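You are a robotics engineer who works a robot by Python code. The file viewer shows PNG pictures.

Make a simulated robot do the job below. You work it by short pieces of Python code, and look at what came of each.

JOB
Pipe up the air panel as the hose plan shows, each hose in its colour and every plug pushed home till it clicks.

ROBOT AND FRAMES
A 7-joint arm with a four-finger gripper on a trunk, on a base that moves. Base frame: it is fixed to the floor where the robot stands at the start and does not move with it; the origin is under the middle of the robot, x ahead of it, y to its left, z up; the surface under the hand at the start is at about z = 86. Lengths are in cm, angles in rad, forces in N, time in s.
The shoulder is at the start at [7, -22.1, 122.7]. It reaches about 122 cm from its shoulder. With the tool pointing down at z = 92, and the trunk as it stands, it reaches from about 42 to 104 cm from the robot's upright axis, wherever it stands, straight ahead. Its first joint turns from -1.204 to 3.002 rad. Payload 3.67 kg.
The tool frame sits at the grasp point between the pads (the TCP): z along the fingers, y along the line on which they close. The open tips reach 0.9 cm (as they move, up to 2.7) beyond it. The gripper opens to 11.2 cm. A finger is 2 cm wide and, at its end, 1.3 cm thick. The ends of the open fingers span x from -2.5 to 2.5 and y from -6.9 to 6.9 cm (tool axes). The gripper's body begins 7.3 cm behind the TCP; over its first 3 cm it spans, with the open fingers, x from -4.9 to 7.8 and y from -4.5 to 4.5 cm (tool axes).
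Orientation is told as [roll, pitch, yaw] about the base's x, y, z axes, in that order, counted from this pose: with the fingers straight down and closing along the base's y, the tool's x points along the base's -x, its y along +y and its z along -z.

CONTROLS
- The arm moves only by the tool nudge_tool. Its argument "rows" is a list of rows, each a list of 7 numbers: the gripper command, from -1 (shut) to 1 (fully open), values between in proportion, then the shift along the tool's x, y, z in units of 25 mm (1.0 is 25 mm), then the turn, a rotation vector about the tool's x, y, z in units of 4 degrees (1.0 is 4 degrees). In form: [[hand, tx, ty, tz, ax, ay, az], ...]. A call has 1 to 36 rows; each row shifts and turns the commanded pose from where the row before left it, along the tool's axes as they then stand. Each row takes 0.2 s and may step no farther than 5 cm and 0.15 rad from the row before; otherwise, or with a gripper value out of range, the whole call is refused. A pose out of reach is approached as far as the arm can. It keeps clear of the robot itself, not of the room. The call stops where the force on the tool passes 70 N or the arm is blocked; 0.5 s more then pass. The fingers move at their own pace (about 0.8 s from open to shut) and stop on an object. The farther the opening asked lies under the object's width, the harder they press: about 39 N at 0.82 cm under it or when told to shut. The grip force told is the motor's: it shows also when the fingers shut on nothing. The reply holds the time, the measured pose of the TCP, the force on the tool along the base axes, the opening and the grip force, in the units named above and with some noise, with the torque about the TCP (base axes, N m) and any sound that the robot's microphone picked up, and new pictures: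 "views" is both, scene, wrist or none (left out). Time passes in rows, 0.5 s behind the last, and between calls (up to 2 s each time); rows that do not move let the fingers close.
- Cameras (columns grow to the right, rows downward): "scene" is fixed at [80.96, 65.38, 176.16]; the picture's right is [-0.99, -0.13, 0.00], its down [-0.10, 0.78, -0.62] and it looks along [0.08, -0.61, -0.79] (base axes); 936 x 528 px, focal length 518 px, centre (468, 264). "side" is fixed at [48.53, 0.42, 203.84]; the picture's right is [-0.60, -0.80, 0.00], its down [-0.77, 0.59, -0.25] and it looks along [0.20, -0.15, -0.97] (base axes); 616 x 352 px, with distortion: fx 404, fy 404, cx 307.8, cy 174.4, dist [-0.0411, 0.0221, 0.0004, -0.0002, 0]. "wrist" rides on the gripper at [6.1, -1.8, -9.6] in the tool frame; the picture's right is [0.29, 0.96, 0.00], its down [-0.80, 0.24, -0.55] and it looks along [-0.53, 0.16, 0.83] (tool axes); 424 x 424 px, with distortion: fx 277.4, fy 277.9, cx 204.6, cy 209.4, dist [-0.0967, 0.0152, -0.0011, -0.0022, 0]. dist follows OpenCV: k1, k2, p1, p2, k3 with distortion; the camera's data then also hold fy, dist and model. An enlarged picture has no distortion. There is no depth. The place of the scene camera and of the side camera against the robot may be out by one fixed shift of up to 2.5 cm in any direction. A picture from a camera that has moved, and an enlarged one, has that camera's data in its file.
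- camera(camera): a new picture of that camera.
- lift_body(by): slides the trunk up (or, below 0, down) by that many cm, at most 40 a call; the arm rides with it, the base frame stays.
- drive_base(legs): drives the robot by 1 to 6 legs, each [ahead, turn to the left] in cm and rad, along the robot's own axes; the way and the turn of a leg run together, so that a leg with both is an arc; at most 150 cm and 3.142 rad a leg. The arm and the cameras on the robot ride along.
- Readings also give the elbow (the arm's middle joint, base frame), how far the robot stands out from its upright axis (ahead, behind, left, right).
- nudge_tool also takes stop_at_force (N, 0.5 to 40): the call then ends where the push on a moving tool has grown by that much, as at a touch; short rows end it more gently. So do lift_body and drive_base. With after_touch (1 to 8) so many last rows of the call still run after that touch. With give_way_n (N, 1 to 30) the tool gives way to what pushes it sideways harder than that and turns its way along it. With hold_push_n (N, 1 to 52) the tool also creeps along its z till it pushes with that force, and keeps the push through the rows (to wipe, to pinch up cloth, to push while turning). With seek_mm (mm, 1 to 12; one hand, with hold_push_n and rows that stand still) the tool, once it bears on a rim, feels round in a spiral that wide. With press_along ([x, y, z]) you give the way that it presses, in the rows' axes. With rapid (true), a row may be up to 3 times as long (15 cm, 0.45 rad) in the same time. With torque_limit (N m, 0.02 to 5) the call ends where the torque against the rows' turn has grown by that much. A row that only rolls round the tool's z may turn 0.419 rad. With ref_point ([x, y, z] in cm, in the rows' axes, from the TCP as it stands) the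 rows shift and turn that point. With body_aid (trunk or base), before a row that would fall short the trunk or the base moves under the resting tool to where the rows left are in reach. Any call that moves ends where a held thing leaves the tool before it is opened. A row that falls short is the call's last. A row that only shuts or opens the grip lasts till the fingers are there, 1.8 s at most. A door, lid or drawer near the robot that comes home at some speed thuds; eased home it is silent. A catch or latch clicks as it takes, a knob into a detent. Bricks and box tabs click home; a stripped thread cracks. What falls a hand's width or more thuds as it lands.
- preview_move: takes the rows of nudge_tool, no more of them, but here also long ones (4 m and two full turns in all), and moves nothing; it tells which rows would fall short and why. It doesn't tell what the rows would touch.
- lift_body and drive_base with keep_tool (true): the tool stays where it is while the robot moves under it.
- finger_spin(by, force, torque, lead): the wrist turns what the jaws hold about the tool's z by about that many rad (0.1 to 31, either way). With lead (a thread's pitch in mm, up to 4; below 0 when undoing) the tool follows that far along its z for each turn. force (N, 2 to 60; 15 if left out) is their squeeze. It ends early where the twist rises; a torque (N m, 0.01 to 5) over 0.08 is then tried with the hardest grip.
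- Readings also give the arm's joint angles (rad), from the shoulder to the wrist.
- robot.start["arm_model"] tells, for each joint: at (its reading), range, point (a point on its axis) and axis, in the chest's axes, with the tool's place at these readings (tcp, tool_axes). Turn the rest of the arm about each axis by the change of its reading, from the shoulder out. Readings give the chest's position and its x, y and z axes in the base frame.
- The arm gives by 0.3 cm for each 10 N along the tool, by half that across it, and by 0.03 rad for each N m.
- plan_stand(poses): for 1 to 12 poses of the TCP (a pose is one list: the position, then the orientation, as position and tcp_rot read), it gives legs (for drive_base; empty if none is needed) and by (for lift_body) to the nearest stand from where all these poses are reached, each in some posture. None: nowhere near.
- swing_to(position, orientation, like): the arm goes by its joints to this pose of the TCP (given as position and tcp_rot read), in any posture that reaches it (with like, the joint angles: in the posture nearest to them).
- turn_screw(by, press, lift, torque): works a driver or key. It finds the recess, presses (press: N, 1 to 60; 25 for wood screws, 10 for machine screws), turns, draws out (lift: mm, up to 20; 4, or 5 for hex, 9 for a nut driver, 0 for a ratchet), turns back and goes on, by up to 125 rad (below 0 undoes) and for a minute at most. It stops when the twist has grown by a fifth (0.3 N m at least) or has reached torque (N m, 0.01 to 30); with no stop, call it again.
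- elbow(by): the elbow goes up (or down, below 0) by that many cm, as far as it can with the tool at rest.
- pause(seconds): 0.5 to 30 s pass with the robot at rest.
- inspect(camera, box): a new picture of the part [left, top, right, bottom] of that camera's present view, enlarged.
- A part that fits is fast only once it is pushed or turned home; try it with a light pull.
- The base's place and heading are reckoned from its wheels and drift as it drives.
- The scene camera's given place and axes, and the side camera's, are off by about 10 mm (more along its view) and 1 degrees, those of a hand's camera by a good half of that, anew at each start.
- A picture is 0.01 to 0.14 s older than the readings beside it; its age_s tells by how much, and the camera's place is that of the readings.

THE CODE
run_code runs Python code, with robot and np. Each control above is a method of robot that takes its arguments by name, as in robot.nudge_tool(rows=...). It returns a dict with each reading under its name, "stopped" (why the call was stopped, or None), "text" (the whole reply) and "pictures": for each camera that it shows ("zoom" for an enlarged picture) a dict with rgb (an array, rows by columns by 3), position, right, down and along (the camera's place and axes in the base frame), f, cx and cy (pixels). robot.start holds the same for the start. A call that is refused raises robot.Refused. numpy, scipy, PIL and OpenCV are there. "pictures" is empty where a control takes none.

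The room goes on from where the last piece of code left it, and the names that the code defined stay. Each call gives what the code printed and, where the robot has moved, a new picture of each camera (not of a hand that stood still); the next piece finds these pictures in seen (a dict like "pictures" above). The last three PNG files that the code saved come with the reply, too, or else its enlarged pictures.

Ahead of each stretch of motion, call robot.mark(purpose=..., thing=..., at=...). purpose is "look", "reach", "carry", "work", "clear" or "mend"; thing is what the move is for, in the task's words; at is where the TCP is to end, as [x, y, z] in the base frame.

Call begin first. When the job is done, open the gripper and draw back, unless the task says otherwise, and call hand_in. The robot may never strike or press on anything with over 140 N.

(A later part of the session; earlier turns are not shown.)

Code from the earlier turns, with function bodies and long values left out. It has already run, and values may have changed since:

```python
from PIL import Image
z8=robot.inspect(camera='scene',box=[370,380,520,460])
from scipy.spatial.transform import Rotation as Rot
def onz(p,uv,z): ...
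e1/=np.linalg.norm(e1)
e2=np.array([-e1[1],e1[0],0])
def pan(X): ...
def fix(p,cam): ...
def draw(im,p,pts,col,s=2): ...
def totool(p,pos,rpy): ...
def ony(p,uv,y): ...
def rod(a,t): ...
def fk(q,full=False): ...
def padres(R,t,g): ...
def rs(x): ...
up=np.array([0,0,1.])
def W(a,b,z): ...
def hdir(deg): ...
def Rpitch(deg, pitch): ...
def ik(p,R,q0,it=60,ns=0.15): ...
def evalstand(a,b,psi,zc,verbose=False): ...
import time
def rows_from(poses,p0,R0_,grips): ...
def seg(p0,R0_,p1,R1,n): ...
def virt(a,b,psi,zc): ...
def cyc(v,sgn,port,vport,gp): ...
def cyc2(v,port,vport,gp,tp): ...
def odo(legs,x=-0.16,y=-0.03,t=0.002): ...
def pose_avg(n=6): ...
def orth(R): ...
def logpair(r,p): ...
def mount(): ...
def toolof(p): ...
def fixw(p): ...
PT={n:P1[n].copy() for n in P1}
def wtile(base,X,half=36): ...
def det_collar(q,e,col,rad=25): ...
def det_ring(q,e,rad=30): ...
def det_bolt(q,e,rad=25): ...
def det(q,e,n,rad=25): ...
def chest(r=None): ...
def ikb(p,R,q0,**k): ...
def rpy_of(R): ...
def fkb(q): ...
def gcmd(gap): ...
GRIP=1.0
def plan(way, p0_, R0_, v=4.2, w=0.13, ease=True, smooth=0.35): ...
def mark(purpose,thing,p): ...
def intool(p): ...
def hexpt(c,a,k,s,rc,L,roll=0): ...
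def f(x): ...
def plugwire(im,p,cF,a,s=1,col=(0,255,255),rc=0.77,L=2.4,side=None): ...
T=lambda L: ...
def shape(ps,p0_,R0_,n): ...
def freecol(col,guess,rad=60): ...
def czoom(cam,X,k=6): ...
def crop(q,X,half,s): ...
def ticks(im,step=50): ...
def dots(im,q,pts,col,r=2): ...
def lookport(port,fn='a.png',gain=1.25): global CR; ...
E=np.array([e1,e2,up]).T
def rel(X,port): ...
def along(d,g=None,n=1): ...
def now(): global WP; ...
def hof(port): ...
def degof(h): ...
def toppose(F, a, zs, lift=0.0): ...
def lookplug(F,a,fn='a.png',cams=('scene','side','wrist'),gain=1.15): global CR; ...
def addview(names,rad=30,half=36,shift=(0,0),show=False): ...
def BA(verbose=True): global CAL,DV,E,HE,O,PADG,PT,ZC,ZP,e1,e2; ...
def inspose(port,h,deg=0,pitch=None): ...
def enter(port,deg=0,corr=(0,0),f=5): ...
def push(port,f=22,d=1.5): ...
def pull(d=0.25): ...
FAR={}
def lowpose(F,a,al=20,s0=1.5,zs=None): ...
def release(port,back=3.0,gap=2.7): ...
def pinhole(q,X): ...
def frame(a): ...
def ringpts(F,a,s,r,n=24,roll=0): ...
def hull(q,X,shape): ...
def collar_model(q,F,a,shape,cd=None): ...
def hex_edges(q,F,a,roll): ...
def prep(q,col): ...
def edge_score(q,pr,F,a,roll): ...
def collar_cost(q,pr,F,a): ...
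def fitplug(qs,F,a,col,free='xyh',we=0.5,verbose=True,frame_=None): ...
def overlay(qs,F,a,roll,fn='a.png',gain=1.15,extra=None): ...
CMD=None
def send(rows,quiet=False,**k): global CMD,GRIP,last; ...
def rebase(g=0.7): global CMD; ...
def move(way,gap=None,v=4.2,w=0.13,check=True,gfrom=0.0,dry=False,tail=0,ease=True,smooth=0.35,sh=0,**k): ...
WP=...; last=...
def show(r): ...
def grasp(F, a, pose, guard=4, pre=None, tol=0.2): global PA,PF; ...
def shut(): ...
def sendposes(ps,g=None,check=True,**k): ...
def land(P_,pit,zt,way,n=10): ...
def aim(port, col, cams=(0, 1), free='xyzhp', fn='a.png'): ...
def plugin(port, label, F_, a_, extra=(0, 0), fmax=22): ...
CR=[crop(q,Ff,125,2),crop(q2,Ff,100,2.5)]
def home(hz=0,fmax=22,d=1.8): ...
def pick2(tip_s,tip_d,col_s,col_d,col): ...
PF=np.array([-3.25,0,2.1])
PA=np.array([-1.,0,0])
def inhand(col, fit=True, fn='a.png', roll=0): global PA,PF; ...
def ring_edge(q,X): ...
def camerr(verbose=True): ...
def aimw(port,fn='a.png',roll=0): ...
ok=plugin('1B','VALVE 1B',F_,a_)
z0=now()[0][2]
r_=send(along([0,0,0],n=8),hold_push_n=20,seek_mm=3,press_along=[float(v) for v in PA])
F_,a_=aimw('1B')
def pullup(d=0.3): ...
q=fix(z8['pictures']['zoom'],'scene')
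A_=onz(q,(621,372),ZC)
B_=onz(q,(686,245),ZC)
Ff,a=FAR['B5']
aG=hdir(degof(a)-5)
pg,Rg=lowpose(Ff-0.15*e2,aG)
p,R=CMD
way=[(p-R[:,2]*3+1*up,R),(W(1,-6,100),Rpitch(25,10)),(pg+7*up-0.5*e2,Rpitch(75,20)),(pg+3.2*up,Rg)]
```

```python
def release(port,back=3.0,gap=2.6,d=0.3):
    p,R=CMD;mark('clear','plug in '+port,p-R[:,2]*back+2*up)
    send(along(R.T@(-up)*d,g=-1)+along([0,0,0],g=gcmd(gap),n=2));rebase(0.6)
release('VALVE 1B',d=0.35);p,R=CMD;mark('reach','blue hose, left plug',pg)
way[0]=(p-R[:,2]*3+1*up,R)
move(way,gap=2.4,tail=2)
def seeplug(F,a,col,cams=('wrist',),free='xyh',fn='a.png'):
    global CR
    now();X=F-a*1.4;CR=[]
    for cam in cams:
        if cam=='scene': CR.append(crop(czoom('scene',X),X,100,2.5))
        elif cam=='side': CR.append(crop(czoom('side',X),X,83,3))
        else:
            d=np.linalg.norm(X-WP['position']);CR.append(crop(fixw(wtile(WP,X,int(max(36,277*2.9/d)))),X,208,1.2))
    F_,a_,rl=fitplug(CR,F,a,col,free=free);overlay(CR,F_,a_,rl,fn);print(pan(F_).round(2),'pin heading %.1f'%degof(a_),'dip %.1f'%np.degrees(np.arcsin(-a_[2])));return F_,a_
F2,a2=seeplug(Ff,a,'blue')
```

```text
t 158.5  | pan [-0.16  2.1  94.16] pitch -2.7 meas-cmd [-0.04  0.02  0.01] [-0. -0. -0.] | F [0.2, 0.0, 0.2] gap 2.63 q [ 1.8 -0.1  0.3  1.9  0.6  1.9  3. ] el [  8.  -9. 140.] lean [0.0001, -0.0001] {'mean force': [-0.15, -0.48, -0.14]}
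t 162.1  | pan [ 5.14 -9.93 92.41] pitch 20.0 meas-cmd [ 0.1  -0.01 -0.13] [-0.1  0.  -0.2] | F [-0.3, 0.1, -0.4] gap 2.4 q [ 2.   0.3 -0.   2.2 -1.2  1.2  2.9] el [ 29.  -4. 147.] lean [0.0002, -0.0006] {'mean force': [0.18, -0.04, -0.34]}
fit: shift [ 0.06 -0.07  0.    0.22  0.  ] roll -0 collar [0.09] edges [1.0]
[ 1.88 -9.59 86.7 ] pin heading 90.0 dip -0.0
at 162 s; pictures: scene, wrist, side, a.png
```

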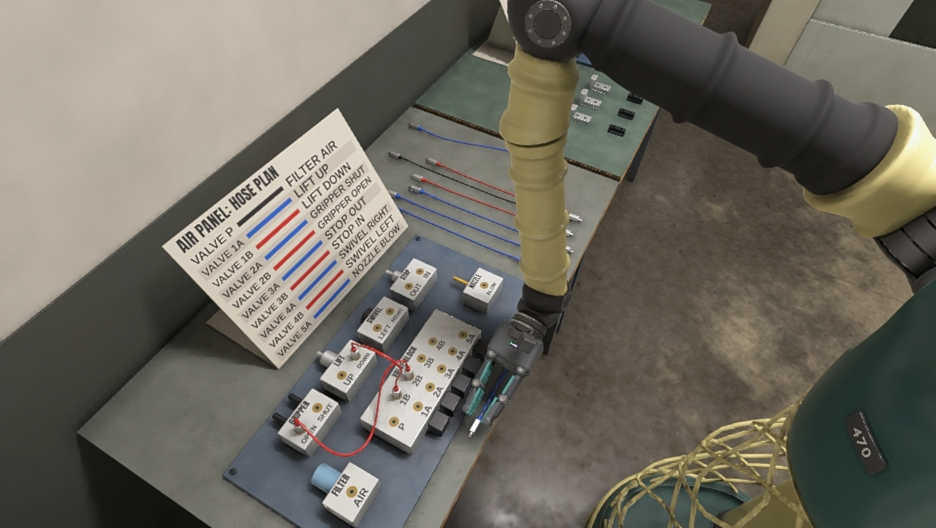

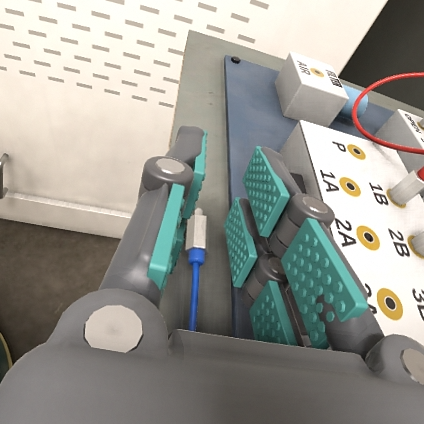

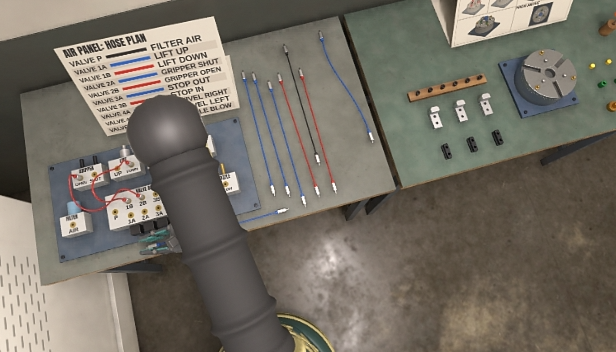

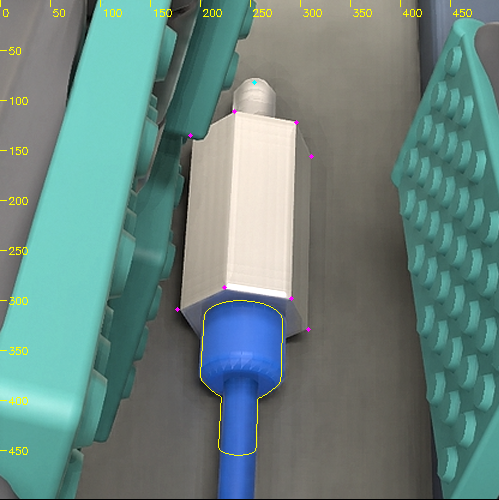

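```python
def grasp(F,a,pose,guard=4,tol=0.22):
    # F, a and pose are measured from the last wrist picture; go relative to that picture's pose
    global PF,PA
    pa,Ra=now();pc,Rc=toolof(WP);pg,Rg=pose;d=pc-CMD[0];d[2]=0.5*(pa-CMD[0])[2]
    r=move([(pg-d,Rg)],v=1.5,stop_at_force=guard)
    if r is None: return False
    er=now()[0]-pg
    if r['stopped']: print('TOUCH',er@E)
    if er[2]>tol or np.linalg.norm(er)>0.45: print('OFF by',er@E);return False
    shut();PF=(F-pg)@Rg;PF[1]=0;PA=a@Rg;PA[1]=0;PA/=np.linalg.norm(PA);return 1.25<last['finger_gap']<1.7
def hang(x,y,z,deg=0,pit=65): return (W(x,y,z)+7.2*hdir(deg),Rpitch(deg,pit))
def lifthose(tip,deg,label,port,ztop=129):
    p,R=CMD;mark('carry',label,inspose(port,0)[0]);H=hang(tip[0],tip[1],121.3,deg,63)
    def mid(f,z,pit): 
        q=p+(H[0]-p)*f;q[2]=z;return (q,Rpitch(deg,pit))
    ps=plan([(p+3*up,R),mid(0.22,104,35),mid(0.62,115.5,52),H],p,R,4.0,0.13)
    ps=shape(ps,p,R,3)+[H]*2+plan([hang(tip[0],tip[1],ztop,deg,65)],*H,2.0,0.1)
    return sendposes(ps)
aG=hdir(86);ok=grasp(F2,a2,lowpose(F2-0.12*e2,aG));print(ok,PF,PA)
if ok:
    q=inhand('blue');lifthose((42.8,-9.3),86,'blue hose to LIFT UP','LIFT_UP')
    for i in range(4):
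        r_=freecol('blue',W(42.8,-9.3,96),200);print(None if r_ is None else (pan(r_[0]),np.round(r_[1],2)))
```

```text
t 163.9  | pan [ 4.93 -9.91 89.29] pitch 20.0 meas-cmd [ 0.1  -0.04 -0.13] [-0.1  0.   0. ] | F [0.4, 0.5, 0.0] gap 2.4 q [ 1.9  0.3 -0.   2.1 -1.2  1.2  2.9] el [ 29.  -3. 144.] lean [0.0002, -0.0004] {}
t 164.8  | pan [ 4.84 -9.86 89.37] pitch 19.9 meas-cmd [ 0.01  0.02 -0.04] [-0.1  0.1  0.1] | F [0.0, 0.5, 1.8] gap 1.53 q [ 1.9  0.3 -0.   2.1 -1.2  1.2  2.9] el [ 28.  -3. 144.] lean [0.0002, -0.0003] {'mean force': [-0.05, 0.52, 0.67]}
True [-1.423  0.     3.833] [0.342 0.    0.94 ]
t 173.0  | pan [ 35.64  -8.78 128.85] pitch 65.0 meas-cmd [ 0.02  0.02 -0.15] [-0.1  0.  -0.1] | F [-0.6, -0.6, -0.8] gap 1.53 q [ 2.8 -0.1 -0.9  2.3  0.9 -1.1  0.7] el [ 24. -38. 181.] lean [0.0003, -0.0003] {}
(array([43.697, -9.666, 97.798]), array([0.1, 0.1]))
(array([43.527, -8.307, 93.95 ]), array([0.81, 0.81]))
(array([42.429, -8.813, 93.288]), array([0.05, 0.05]))
(array([45.44 , -8.477, 93.852]), array([0.42, 0.42]))
at 175 s; pictures: scene, wrist, side, a.png
```

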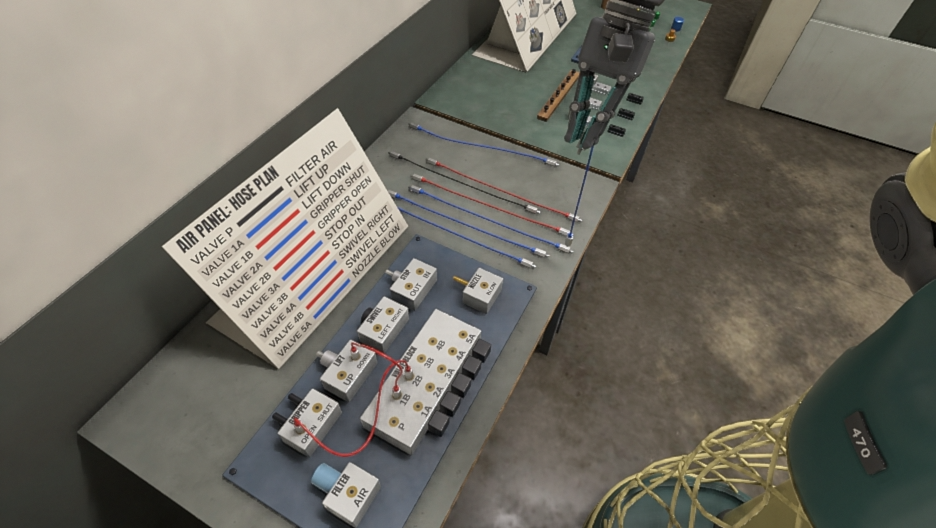

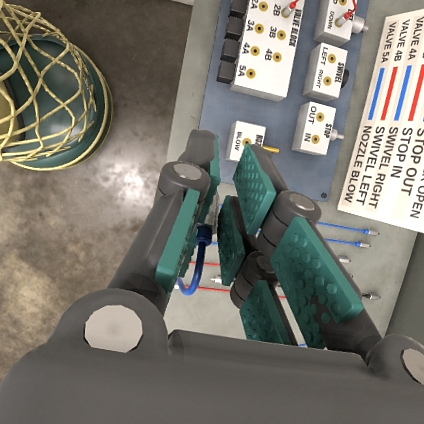

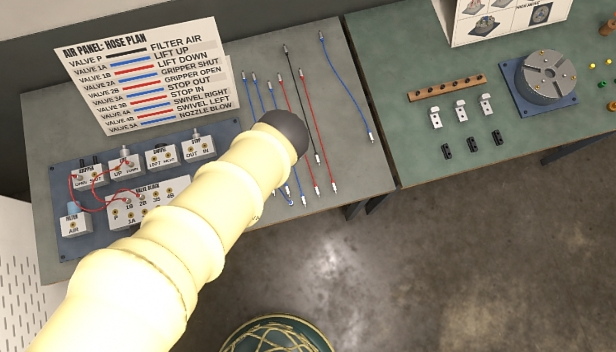

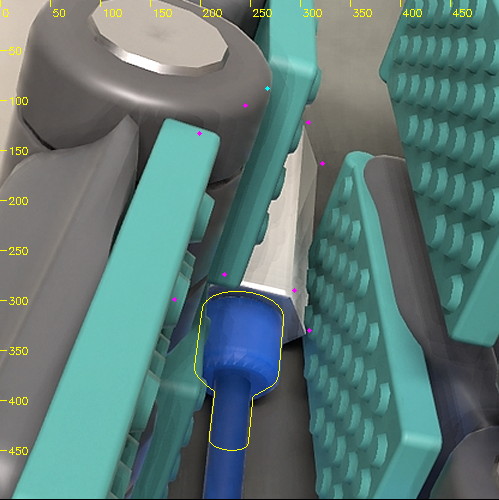

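```python
PF=PF-0.08*PA
w1=[hang(25,-8.5,129,55),hang(0,-7,128,12),hang(-15.5,-4.8,127.5,0,67)]
w2=[(W(-12,6,119.5),Rpitch(0,76)),(W(-8,11,113),Rpitch(0,90)),(W(-3.5,15,105),Rpitch(0,103)),inspose('LIFT_UP',3.0)]
move(w1+[hang(-15.5,-4.8,122,0,67)]+w2+[inspose('LIFT_UP',0)],v=4.9,dry=True,ease=False)
```

```text
PREVIEW 22 would fall short: row 6, 8, 10, 11, 12, 13 (row 6: the arm would meet the robot's body; short by 1.2 cm and 0.035 rad; another posture of the arm reaches the last pose; with body_aid the robot looks for a place from which the rows are in reach)
at 177 s; pictures: scene, wrist, side
```

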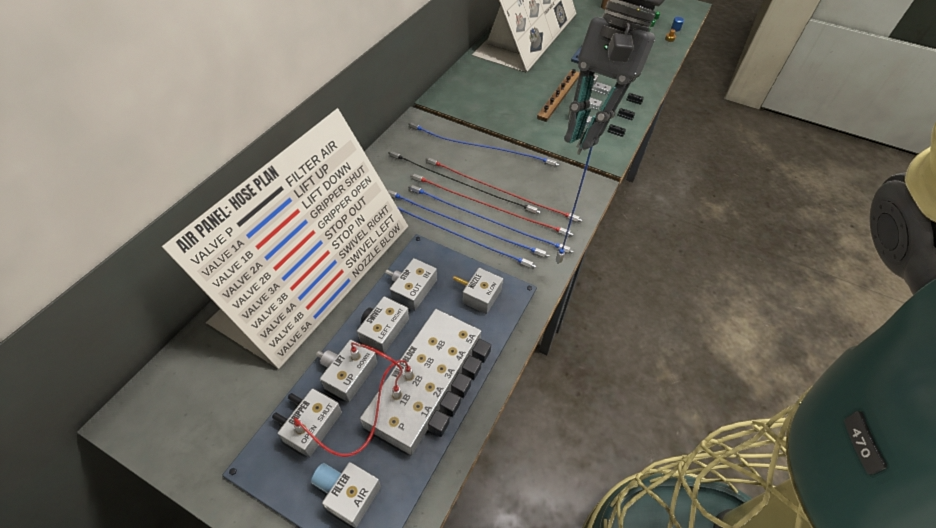

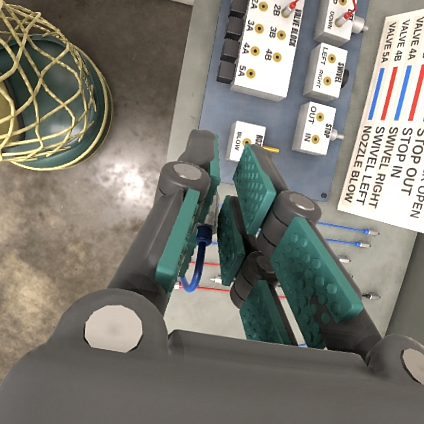

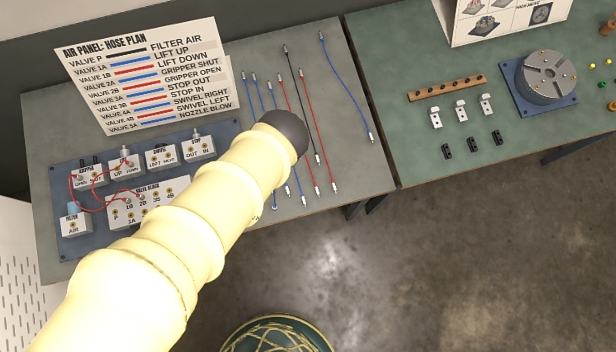

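```python
def swivel(q,step,n):
    p,R=fk(q);out=[]
    for i in range(n):
        pp,RR,pts,axs=fk(q,True);J=np.vstack([np.cross(axs,pp-pts).T/30,axs.T]);nv=np.linalg.svd(J)[2][-1]
        de=np.cross(axs[:3],pts[3]-pts[:3]).T@nv[:3];ax=pts[5]-pts[1];ax/=np.linalg.norm(ax);r=pts[3]-pts[1];r-=ax*(r@ax)
        w=np.cross(r,de)@ax/(r@r);q=q+nv*step/w
        for k in range(4):
            pp,RR,pts,axs=fk(q,True);J=np.vstack([np.cross(axs,pp-pts).T/30,axs.T]);q=q+np.linalg.pinv(J)@np.r_[(p-pp)/30,Rot.from_matrix(R@RR.T).as_rotvec()]
        out.append(q.copy())
    return out
qc=np.array(last['joint angles'])
for q in swivel(qc,0.04,45)[4::5]: print(q.round(2),pan(fkb(q)[2][3]).round(0))
```

```text
[ 2.94 -0.   -0.75  2.3   0.72 -0.94  0.86] [ 31. -41. 183.]
[ 3.06  0.13 -0.66  2.3   0.53 -0.83  1.06] [ 40. -43. 183.]
[ 3.16  0.27 -0.59  2.3   0.3  -0.75  1.3 ] [ 48. -44. 182.]
[ 3.26  0.42 -0.53  2.3   0.03 -0.72  1.57] [ 57. -45. 179.]
[ 3.36  0.57 -0.48  2.3  -0.25 -0.74  1.85] [ 64. -45. 175.]
[ 3.45  0.73 -0.44  2.3  -0.5  -0.81  2.11] [ 71. -44. 169.]
[ 3.56  0.89 -0.42  2.3  -0.7  -0.92  2.31] [ 77. -43. 163.]
[ 3.69  1.05 -0.43  2.3  -0.86 -1.06  2.47] [ 81. -41. 155.]
[ 3.88  1.21 -0.51  2.3  -0.98 -1.2   2.6 ] [ 83. -39. 147.]
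at 177 s; pictures: none, as the robot has not moved
```

```python
def prev(way,v=4.2,w=0.13,sh=0):
    p,R=CMD;ps=shape(plan(way,p,R,v,w,not sh),p,R,sh)
    t=robot.preview_move(rows=rows_from(ps,p,R,[GRIP]*len(ps)))['text'] if len(ps)<=36 else 'too long'
    return f'{len(ps)} '+t[:170]
for nm,w_ in (('same',w1),
  ('late yaw',[hang(20,-8,129,80),hang(0,-6,128,45),hang(-15.5,-4.8,127.5,0,67)]),
  ('keep45',[hang(20,-8,129,75),hang(0,-6,128,55),hang(-15.5,-4.8,127.5,40,67)]),
  ('steep',[hang(25,-8,129,60,80),hang(0,-6,128,20,85),hang(-15.5,-4.8,127,0,85)]),
  ('flat',[hang(25,-8,131,60,45),hang(0,-6,131,20,40),hang(-15.5,-4.8,130,0,40)]),
  ('early',[hang(38,-8,129,20),hang(0,-6,128,0),hang(-15.5,-4.8,127.5,0,67)])):
    print(nm,prev(w_,3.0,0.09,6))
```

```text
same 25 would fall short: row 12, 15, 19, 20, 21, 22, 23, 24, 25 (row 12: the arm would meet the robot's body; short by 2.3 cm and 0.087 rad; another posture of the arm reaches t
late yaw 29 would fall short: row 17, 22, 23, 24, 25, 26, 27, 28 (row 17: the arm would meet the robot's body; short by 1.1 cm and 0.052 rad; another posture of the arm reaches the l
keep45 24 would fall short: row 19 (row 19: the arm would meet the robot's body; short by 2.7 cm and 0.052 rad; another posture of the arm reaches the last pose; with body_aid the 
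steep 24 would fall short: row 7, 17, 18, 19, 20, 21, 22, 23, 24 (row 7: the arm would meet the robot's body; short by 0.9 cm and 0.035 rad; another posture of the arm reaches the
flat 24 would fall short: row 15, 17, 18, 19, 20, 21, 22, 23, 24 (row 15: the arm would meet the robot's body; short by 1.7 cm and 0.052 rad; another posture of the arm reaches t
early 35 would fall short: row 16, 21, 24, 26, 27, 28, 29, 30, 31, 32, 33, 34, 35 (row 16: the arm would meet the robot's body; short by 1.6 cm and 0.052 rad; another posture of t
at 177 s; pictures: scene, wrist, side
```

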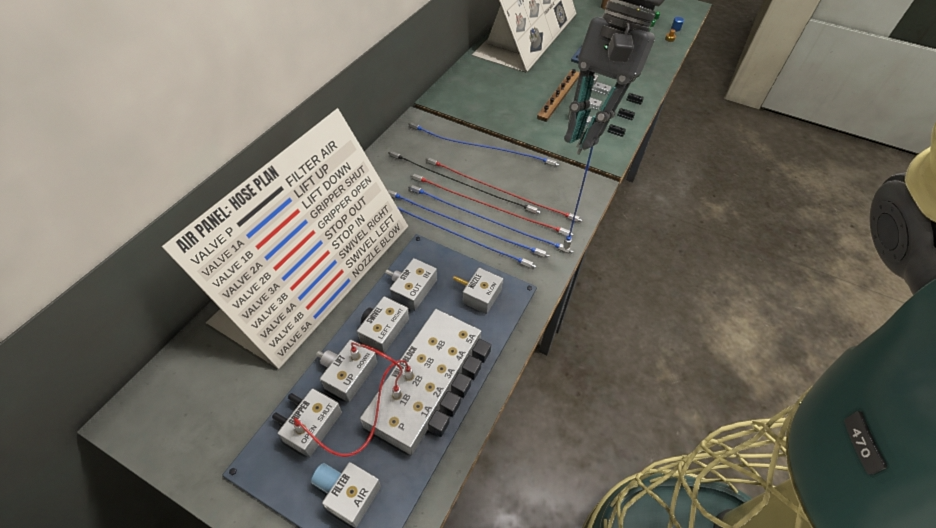

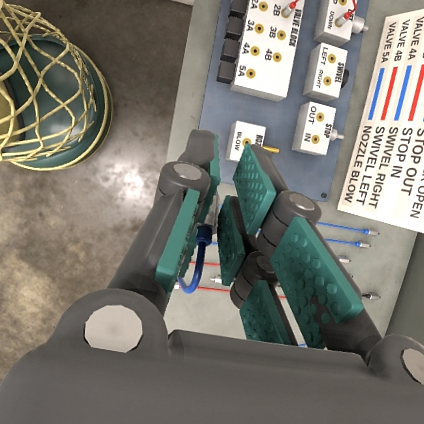

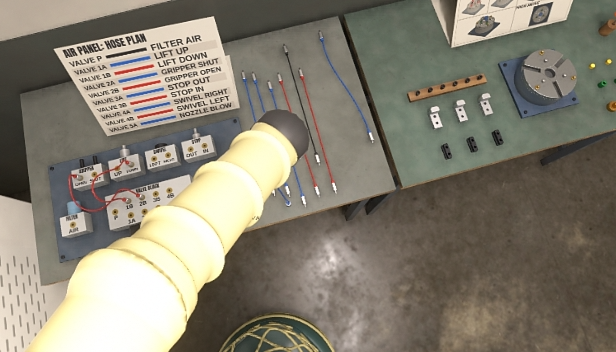

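```python
rng=np.random.default_rng(1);found=[]
t0=time.time()
for i in range(140):
    d1,d2,d3=rng.uniform(50,100),rng.uniform(20,100),rng.uniform(10,80);p1,p2,p3=rng.uniform(55,95,3)
    y1,y2=rng.uniform(-8,-3),rng.uniform(-7,-3);z1=128.5 if y1<-5 else 130
    dz=lambda pit:-(pit-65)*0.06
    w_=[hang(22,y1,z1+dz(p1),d1,p1),hang(0,y2,128.5+dz(p2),d2,p2),hang(-15.5,-4.8,125+dz(p3),d3,p3)]
    t=prev(w_,3.6,0.11,6)
    if 'every' in t: found.append((d1,d2,d3,p1,p2,p3,y1,y2,w_));print(np.round([d1,d2,d3,p1,p2,p3,y1,y2]),t)
    if len(found)>=10 or time.time()-t0>100: break
print(i,time.time()-t0)
```

```text
[82. 88. 52. 65. 89. 75. -5. -4.] 24 every row is in reach
[93. 89. 71. 74. 66. 55. -5. -4.] 22 every row is in reach
[69. 45. 58. 62. 71. 55. -7. -5.] 22 every row is in reach
[60. 99. 63. 69. 81. 70. -6. -5.] 24 every row is in reach
[71. 66. 78. 73. 88. 57. -6. -5.] 23 every row is in reach
[87. 30. 66. 88. 62. 80. -7. -6.] 28 every row is in reach
[97. 97. 55. 66. 83. 64. -6. -5.] 25 every row is in reach
[74. 84. 55. 77. 90. 63. -7. -5.] 24 every row is in reach
[94. 31. 65. 82. 72. 56. -7. -4.] 27 every row is in reach
[86. 66. 65. 75. 64. 59. -3. -4.] 22 every row is in reach
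68 27.24787974357605
at 177 s; pictures: scene, wrist, side
```

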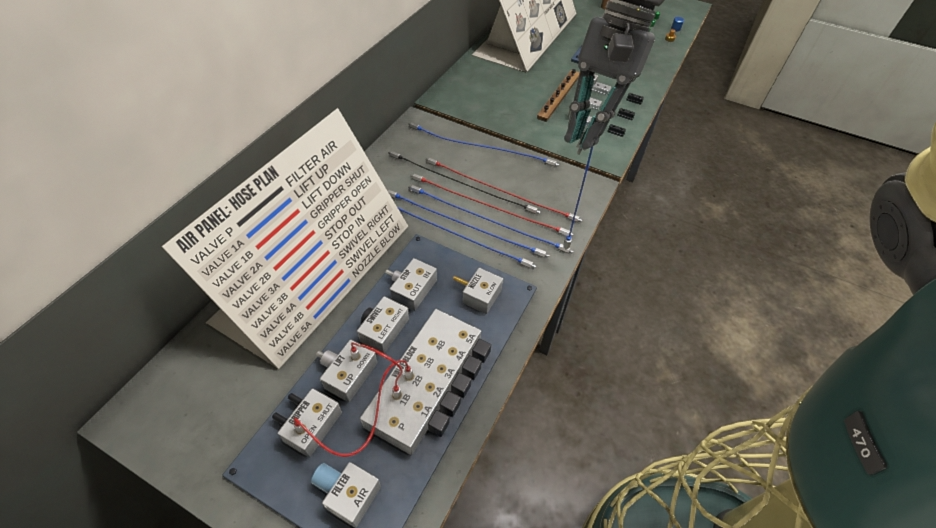

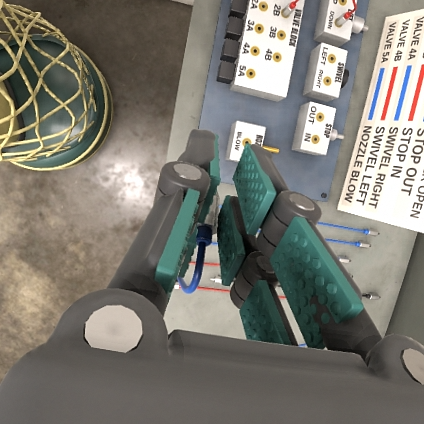

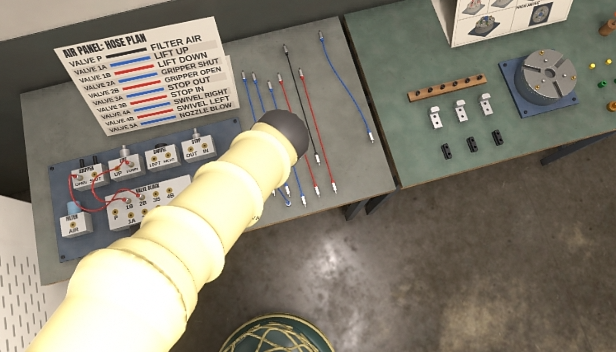

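```python
w1=[hang(22,-6,128.7,80,68),hang(0,-5,128.3,70,68),hang(-15.5,-4.8,126,62,66)]
w2=[(W(-16,4,119.5),Rpitch(45,78)),(W(-10,10.5,113),Rpitch(25,92)),(W(-4,15,105),Rpitch(8,104)),inspose('LIFT_UP',3.0)]
print(prev(w1+[hang(-15.5,-4.8,122,62,66)]+w2+[inspose('LIFT_UP',0)],4.5,0.14))
print(prev(w1,3.6,0.11,6))
```

```text
27 would fall short: row 16 (row 16: the arm would meet the robot's body; short by 2.8 cm and 0.122 rad; another posture of the arm reaches the last pose; with body_aid the 
22 every row is in reach
at 177 s; pictures: scene, wrist, side
```

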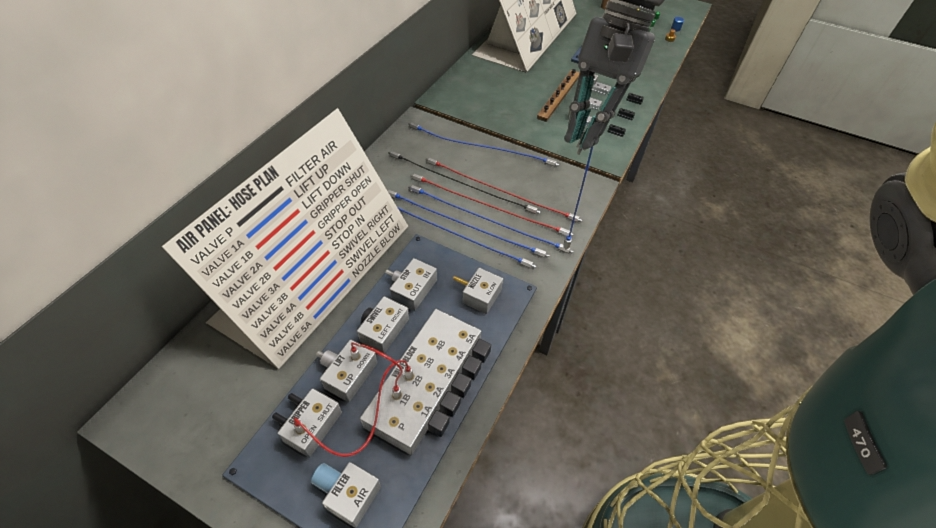

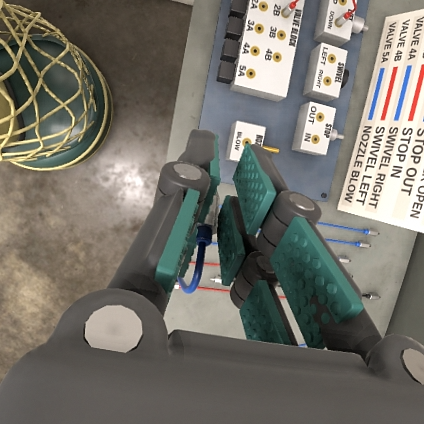

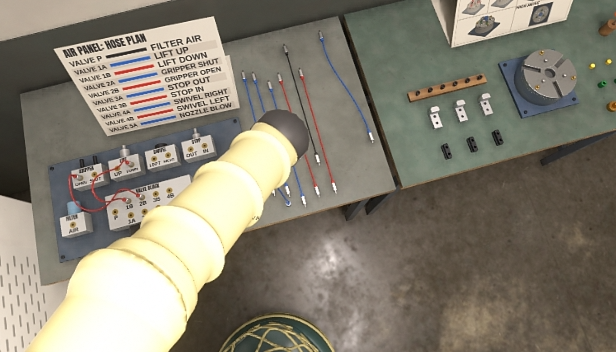

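```python
move(w1,v=3.6,w=0.11,sh=6)
for i in range(4):
    r_=freecol('blue',W(-15.5,-4.8,93),200);print(None if r_ is None else (pan(r_[0]),np.round(r_[1],2)))
for ds in ((45,25,8),(58,40,15),(62,50,25)):
    w2=[(W(-16,4,119.5),Rpitch(ds[0],78)),(W(-10,10.5,113),Rpitch(ds[1],92)),(W(-4,15,105),Rpitch(ds[2],104)),inspose('LIFT_UP',3.0)]
    print(ds,prev([hang(-15.5,-4.8,122,62,66)]+w2+[inspose('LIFT_UP',0)],2.8,0.085))
```

```text
t 182.2  | pan [-21.85  -1.46 125.92] pitch 65.6 meas-cmd [ 0.   -0.04 -0.08] [0.2 0.4 0.3] | F [-0.1, 0.0, 0.5] gap 1.53 q [ 2.6 -0.2  0.2  1.8  0.5 -0.5  2.5] el [ 11. -35. 175.] lean [0.0003, -0.0002] {}
(array([-15.019,  -4.517,  91.169]), array([0.02, 0.02]))
(array([-15.142,  -4.748,  94.366]), array([0.11, 0.11]))
(array([-16.494,  -4.186,  92.471]), array([0.01, 0.01]))
(array([-16.494,  -4.185,  92.469]), array([0.01, 0.01]))
(45, 25, 8) 22 would fall short: row 11, 12 (row 11: the arm would meet the robot's body; short by 0.7 cm and 0.017 rad; another posture of the arm reaches the last pose; with body_aid 
(58, 40, 15) 22 would fall short: row 20 (row 20: joint 2, 7 at its end (1 is at the shoulder); short by 1.2 cm and 0.035 rad; another posture of the arm reaches the last pose; with body
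(62, 50, 25) 23 would fall short: row 21 (row 21: joint 2, 7 at its end (1 is at the shoulder); short by 0.8 cm and 0.035 rad; another posture of the arm reaches the last pose; with body
at 183 s; pictures: scene, wrist, side, 830_zoom.png, 831_zoom.png, 832_zoom.png
```

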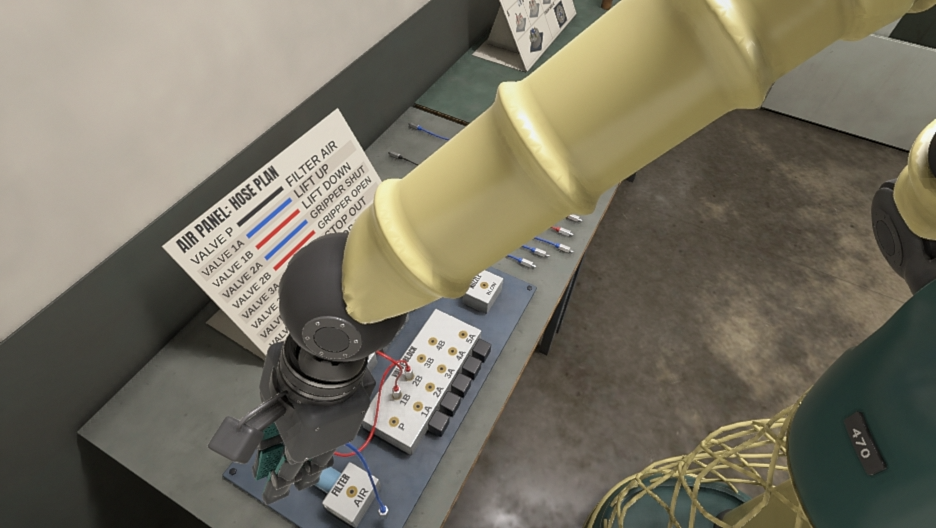

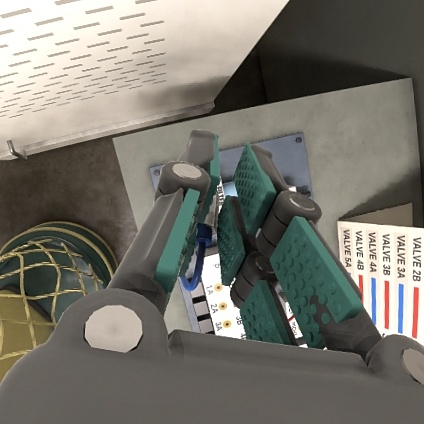

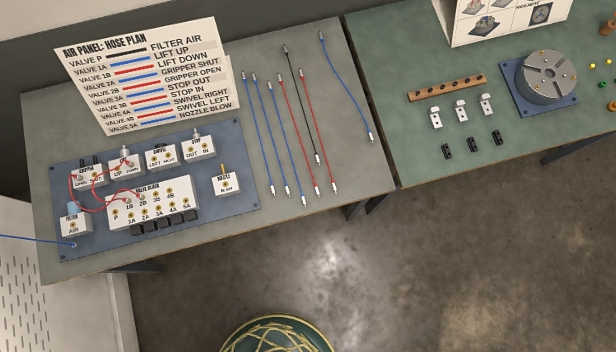

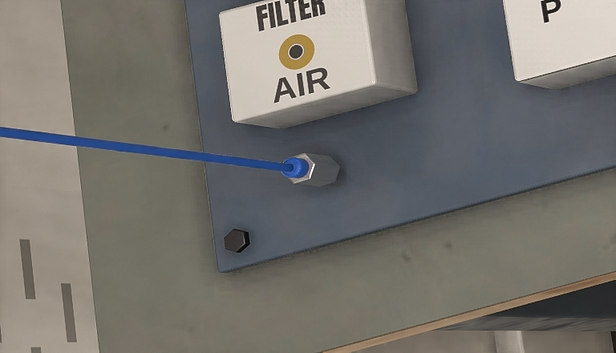

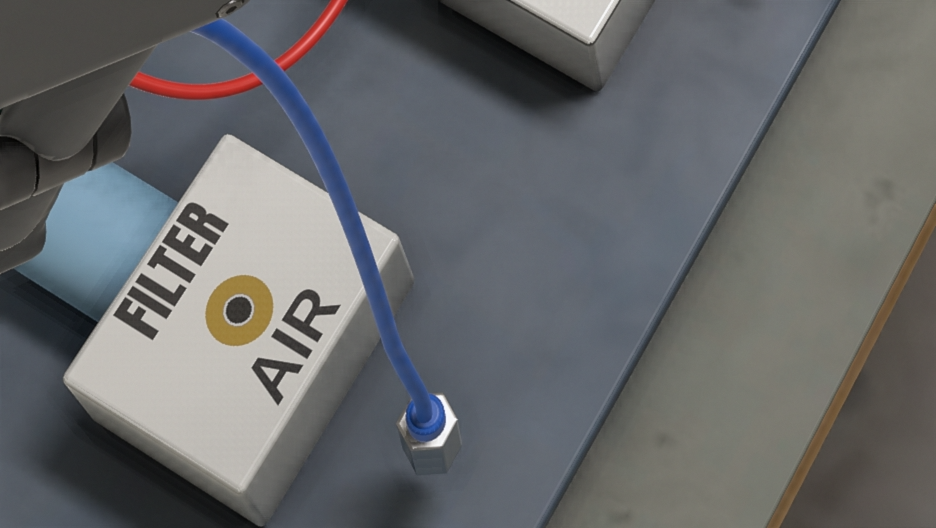

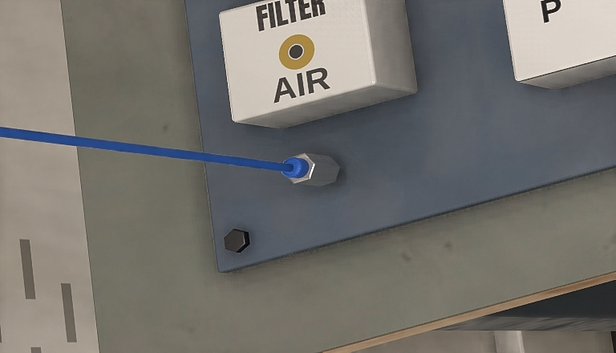

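```python
def landps(H,zt,way,n=5,deg=0,pit=66):
    A_=hang(H[0],H[1],zt+0.8,deg,pit);B_=hang(H[0],H[1],zt-1.0,deg,pit)
    return seg(*CMD,*A_,2)+seg(*A_,*B_,n)+plan(way,*B_,2.8,0.09,True,0.5)
def prevps(ps):
    return (robot.preview_move(rows=rows_from(ps,*CMD,[GRIP]*len(ps)))['text'] if len(ps)<=36 else 'too long')[:150]
rng=np.random.default_rng(2);found=[]
for i in range(80):
    ds=np.sort(rng.uniform([35,15,0],[62,50,25]))[::-1];pt=rng.uniform([70,85,100],[90,102,110]);df=rng.choice([0,4])
    w2=[(W(-15,4,119.5),Rpitch(ds[0],pt[0])),(W(-9,10.5,113),Rpitch(ds[1],pt[1])),(W(-3.5,15,105),Rpitch(ds[2],pt[2])),inspose('LIFT_UP',3.0,df)]
    ps=landps((-14.5,-5.6),124.0,w2,4,62);t=prevps(ps+seg(*ps[-1],*inspose('LIFT_UP',-1.0,df),3))
    if 'every' in t: found.append((df,ps));print(ds.round(),pt.round(),df,len(ps))
    if len(found)>=6: break
print(i,t)
```

```text
[42. 25. 20.] [ 72.  95. 107.] 4 25
[58. 38. 10.] [ 80.  95. 109.] 4 26
[47. 46. 15.] [ 87.  93. 107.] 4 27
[59. 44. 10.] [ 89.  95. 108.] 4 27
[55. 35. 15.] [ 80. 101. 102.] 4 24
[40. 34.  7.] [ 72.  85. 109.] 4 27
21 every row is in reach
at 183 s; pictures: scene, wrist, side
```

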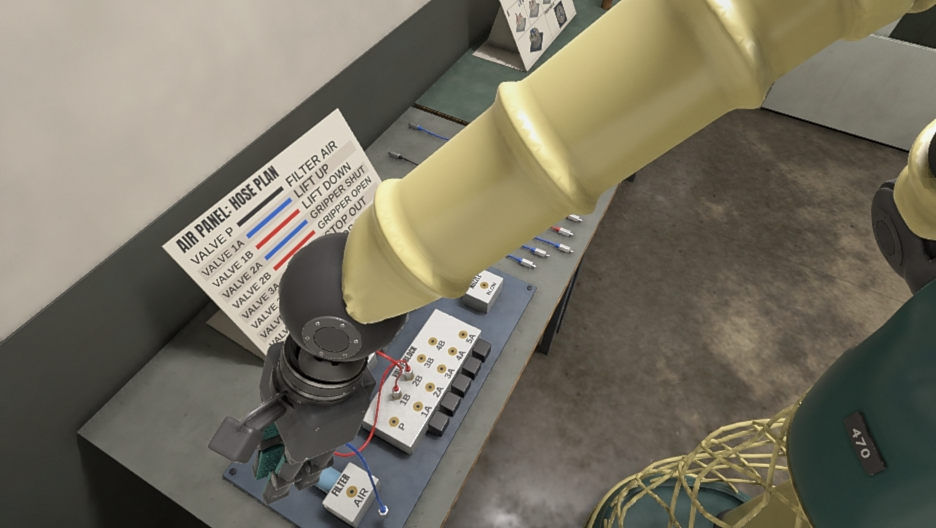

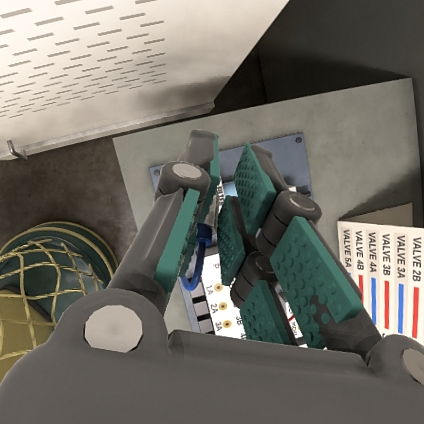

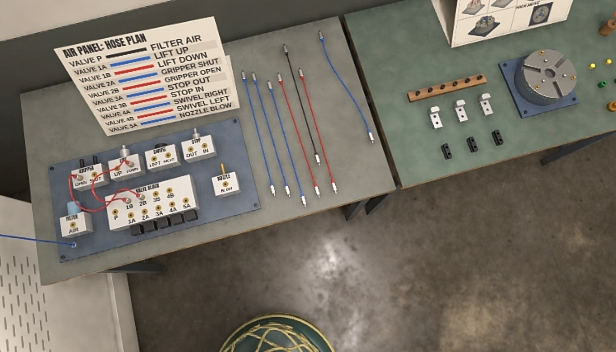

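```python
found=[]
for i in range(80):
    ds=np.sort(rng.uniform([45,25,5],[62,45,22]))[::-1];pt=rng.uniform([70,85,100],[82,98,108]);df=4
    w2=[(W(-12.5,1,120),Rpitch(ds[0],pt[0])),(W(-6.5,8,113.5),Rpitch(ds[1],pt[1])),(W(-3,14.5,105),Rpitch(ds[2],pt[2])),inspose('LIFT_UP',3.0,df)]
    ps=landps((-13.5,-5.9),124.0,w2,4,62);t=prevps(ps+seg(*ps[-1],*inspose('LIFT_UP',-1.0,df),3))
    if 'every' in t: found.append(ps);print(ds.round(),pt.round(),df,len(ps));break
if found:
    sendposes(found[0]);F_,a_=aim('LIFT_UP','blue')
```

```text
[56. 29.  9.] [ 76.  96. 101.] 4 25
t 188.8  | pan [-1.82 17.43 97.04] pitch 109.6 meas-cmd [-0.02  0.08  0.04] [0.3 0.2 0.4] | F [0.0, -0.6, -1.4] gap 1.53 q [ 1.8 -0.4 -0.8  1.1  1.  -1.4  3. ] el [ -3. -18. 139.] lean [0.0003, -0.0001] {}
fit: shift [ 0.03  0.01  0.03  0.19 -0.79] roll 4 collar [0.4, 0.5] edges [0.52, 0.49]
face-port [ 0.07 -0.18  2.98] tip [ 0.08 -0.25  2.02] tilt deg [ 1.1 -4.5] vs cmd [ 0.07 -0.18 -0.02]
at 189 s; pictures: scene, wrist, side, a.png
```

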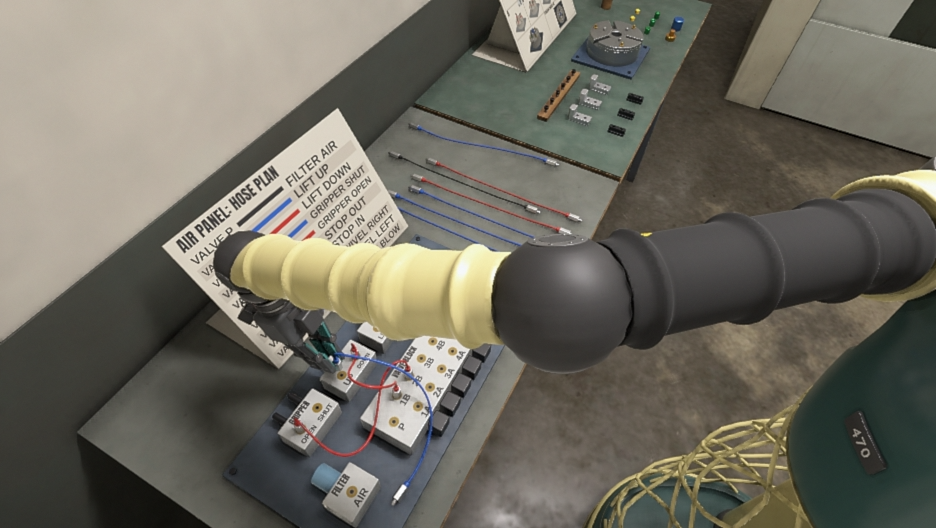

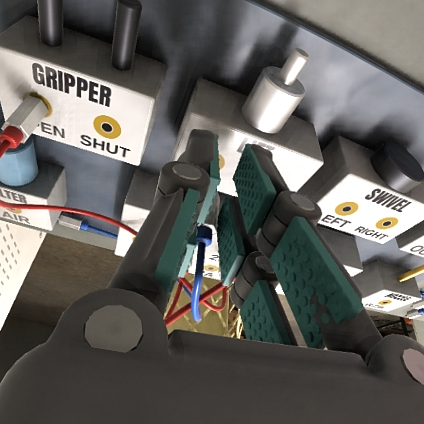

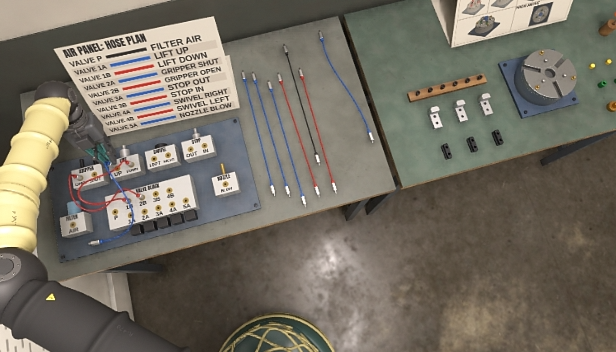

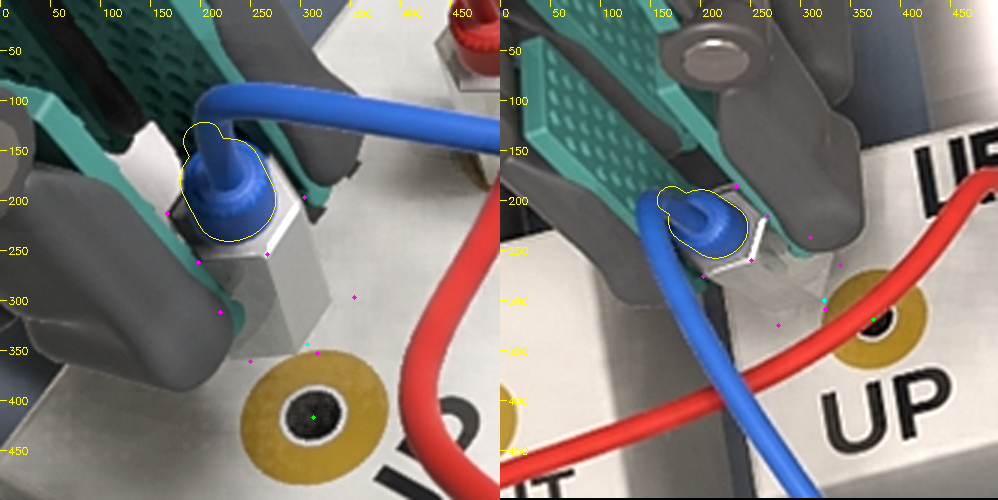

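```python
F_,a_=aim('LIFT_UP','blue',free='xyz')
F_w,a_w=aimw('LIFT_UP',fn='b.png')
```

```text
fit: shift [0.04 0.   0.04 0.   0.  ] roll 3 collar [0.41, 0.53] edges [0.69, 0.54]
face-port [0.   0.04 2.96] tip [0.   0.04 1.99] tilt deg [ 0. -0.] vs cmd [ 0.    0.04 -0.04]
[('SW_RIGHT', 48), ('SW_LEFT', 48), ('LIFT_UP', 13), ('2A', 32), ('GR_SHUT', 48), ('P', 8), ('GR_OPEN', 23), ('FILTER', 21)] rms 0.13 mean 0.08
face-port [-0.03  0.19  3.03] by cam [0.02 0.07 3.03] by cmd [-0. -0.  3.]
at 189 s; pictures: a.png, b.png
```

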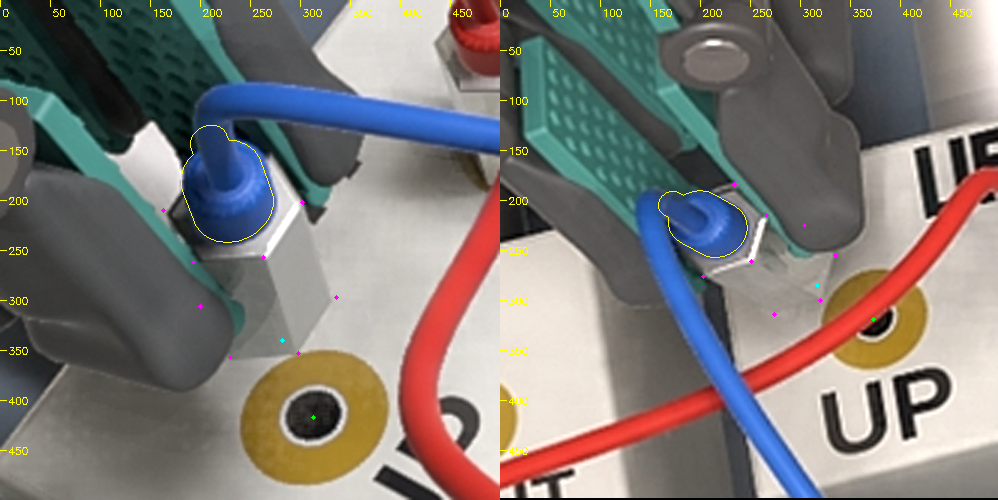

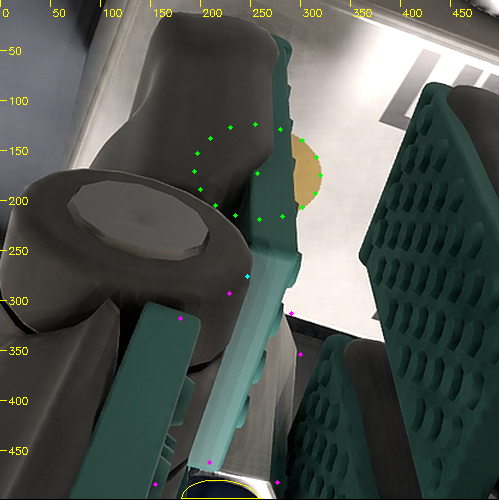

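```python
def home(hz=0,fmax=22,d=1.8):
    dn=CMD[1].T@(-up);heard='heard' in last and 'snap' in last['heard']
    r=send(along(dn*d,n=int(round(d/0.15))),stop_at_force=fmax);print('h %.2f'%(hz+now()[0][2]))
    heard|='heard' in r and 'snap' in r['heard']
    if not heard: print('NO SNAP');return False
    f=max(r['ft_force'][2],0)
    r=send(along(-dn*(0.25+f*0.051),n=2)+along([0,0,0],n=3));print('pull',r['mean force'],'h %.2f'%(hz+now()[0][2]))
    return r['mean force'][2]<-2.5
def seek(hz=0):
    r=send(along([0,0,0],n=8),hold_push_n=20,seek_mm=3,press_along=[float(v) for v in CMD[1].T@(-up)]);rebase(1.0);print('h %.2f'%(hz+now()[0][2]))
    if not('heard' in r and 'snap' in r['heard']): print('NO SNAP');return False
    f=pullup(0.25);print('pull',f,'h %.2f'%(hz+now()[0][2]));return f<-2.5
def plugin(port,label,F_,a_,extra=(0,0),fmax=22):
    # F_ = measured hex face of the held plug; steps are relative to the present command
    p,R=CMD;m0=now()[0];tip=F_+a_*0.6;d=(PT[port]-tip)+extra[0]*e1+extra[1]*e2;d[2]=0;h0=F_[2]-PT[port][2]
    mark('work','plug into '+label,p+d-h0*up)
    A_=p+d-(h0-1.35)*up;B_=p+d-(h0+0.2)*up
    send(rows_from(seg(p,R,A_,R,2)+seg(A_,R,B_,R,8),p,R,[-1]*10),stop_at_force=5)
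    h=h0+now()[0][2]-m0[2];print('h at first touch %.2f'%h)
    if h>1.2: return False
    return home(h0-m0[2],fmax) if h<0.85 else seek(h0-m0[2])
print(plugin('LIFT_UP','LIFT UP',F_,a_,extra=(0,-0.06)))
def twoviews(X,fn='a.png'):
    global CR
    CR=[crop(czoom('scene',X),X,125,2),crop(czoom('side',X),X,100,2.5)];ims=[c['rgb'].copy() for c in CR];[ticks(i) for i in ims];Image.fromarray(np.hstack(ims)).save(fn)
twoviews(W(-13,-5.5,87.4))
```

```text
t 191.0 stopped in row 7: the force on the tool chang | pan [-1.82 17.36 94.72] pitch 109.7 meas-cmd [0. 0. 0.] [0.2 0.1 0.1] | F [-1.1, 1.2, 0.1] gap 1.53 q [ 1.7 -0.4 -0.8  1.1  1.  -1.4  3. ] el [ -3. -18. 138.] lean [0.0001, -0.0001] {}
h at first touch 0.65
t 194.2 stopped in row 12: the force on the tool chan | pan [-1.86 17.42 94.04] pitch 110.0 meas-cmd [0. 0. 0.] [-0.1  0.  -0.1] | F [3.1, 1.4, 2.5] gap 1.53 q [ 1.7 -0.4 -0.8  1.1  1.1 -1.4  3. ] el [ -2. -18. 137.] lean [-0.0002, 0.0001] {'heard': 'snap'}
h -0.03
t 195.2  | pan [-1.79 17.41 94.06] pitch 109.7 meas-cmd [ 0.07 -0.01 -0.36] [ 0.2 -0.1 -0.2] | F [3.4, 0.5, -4.8] gap 1.53 q [ 1.7 -0.4 -0.8  1.1  1.1 -1.4  3. ] el [ -2. -18. 137.] lean [0.0009, -0.0002] {'mean force': [3.58, 0.61, -5.01]}
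pull [3.58, 0.61, -5.01] h -0.02
True
at 195 s; pictures: scene, wrist, side, a.png
```

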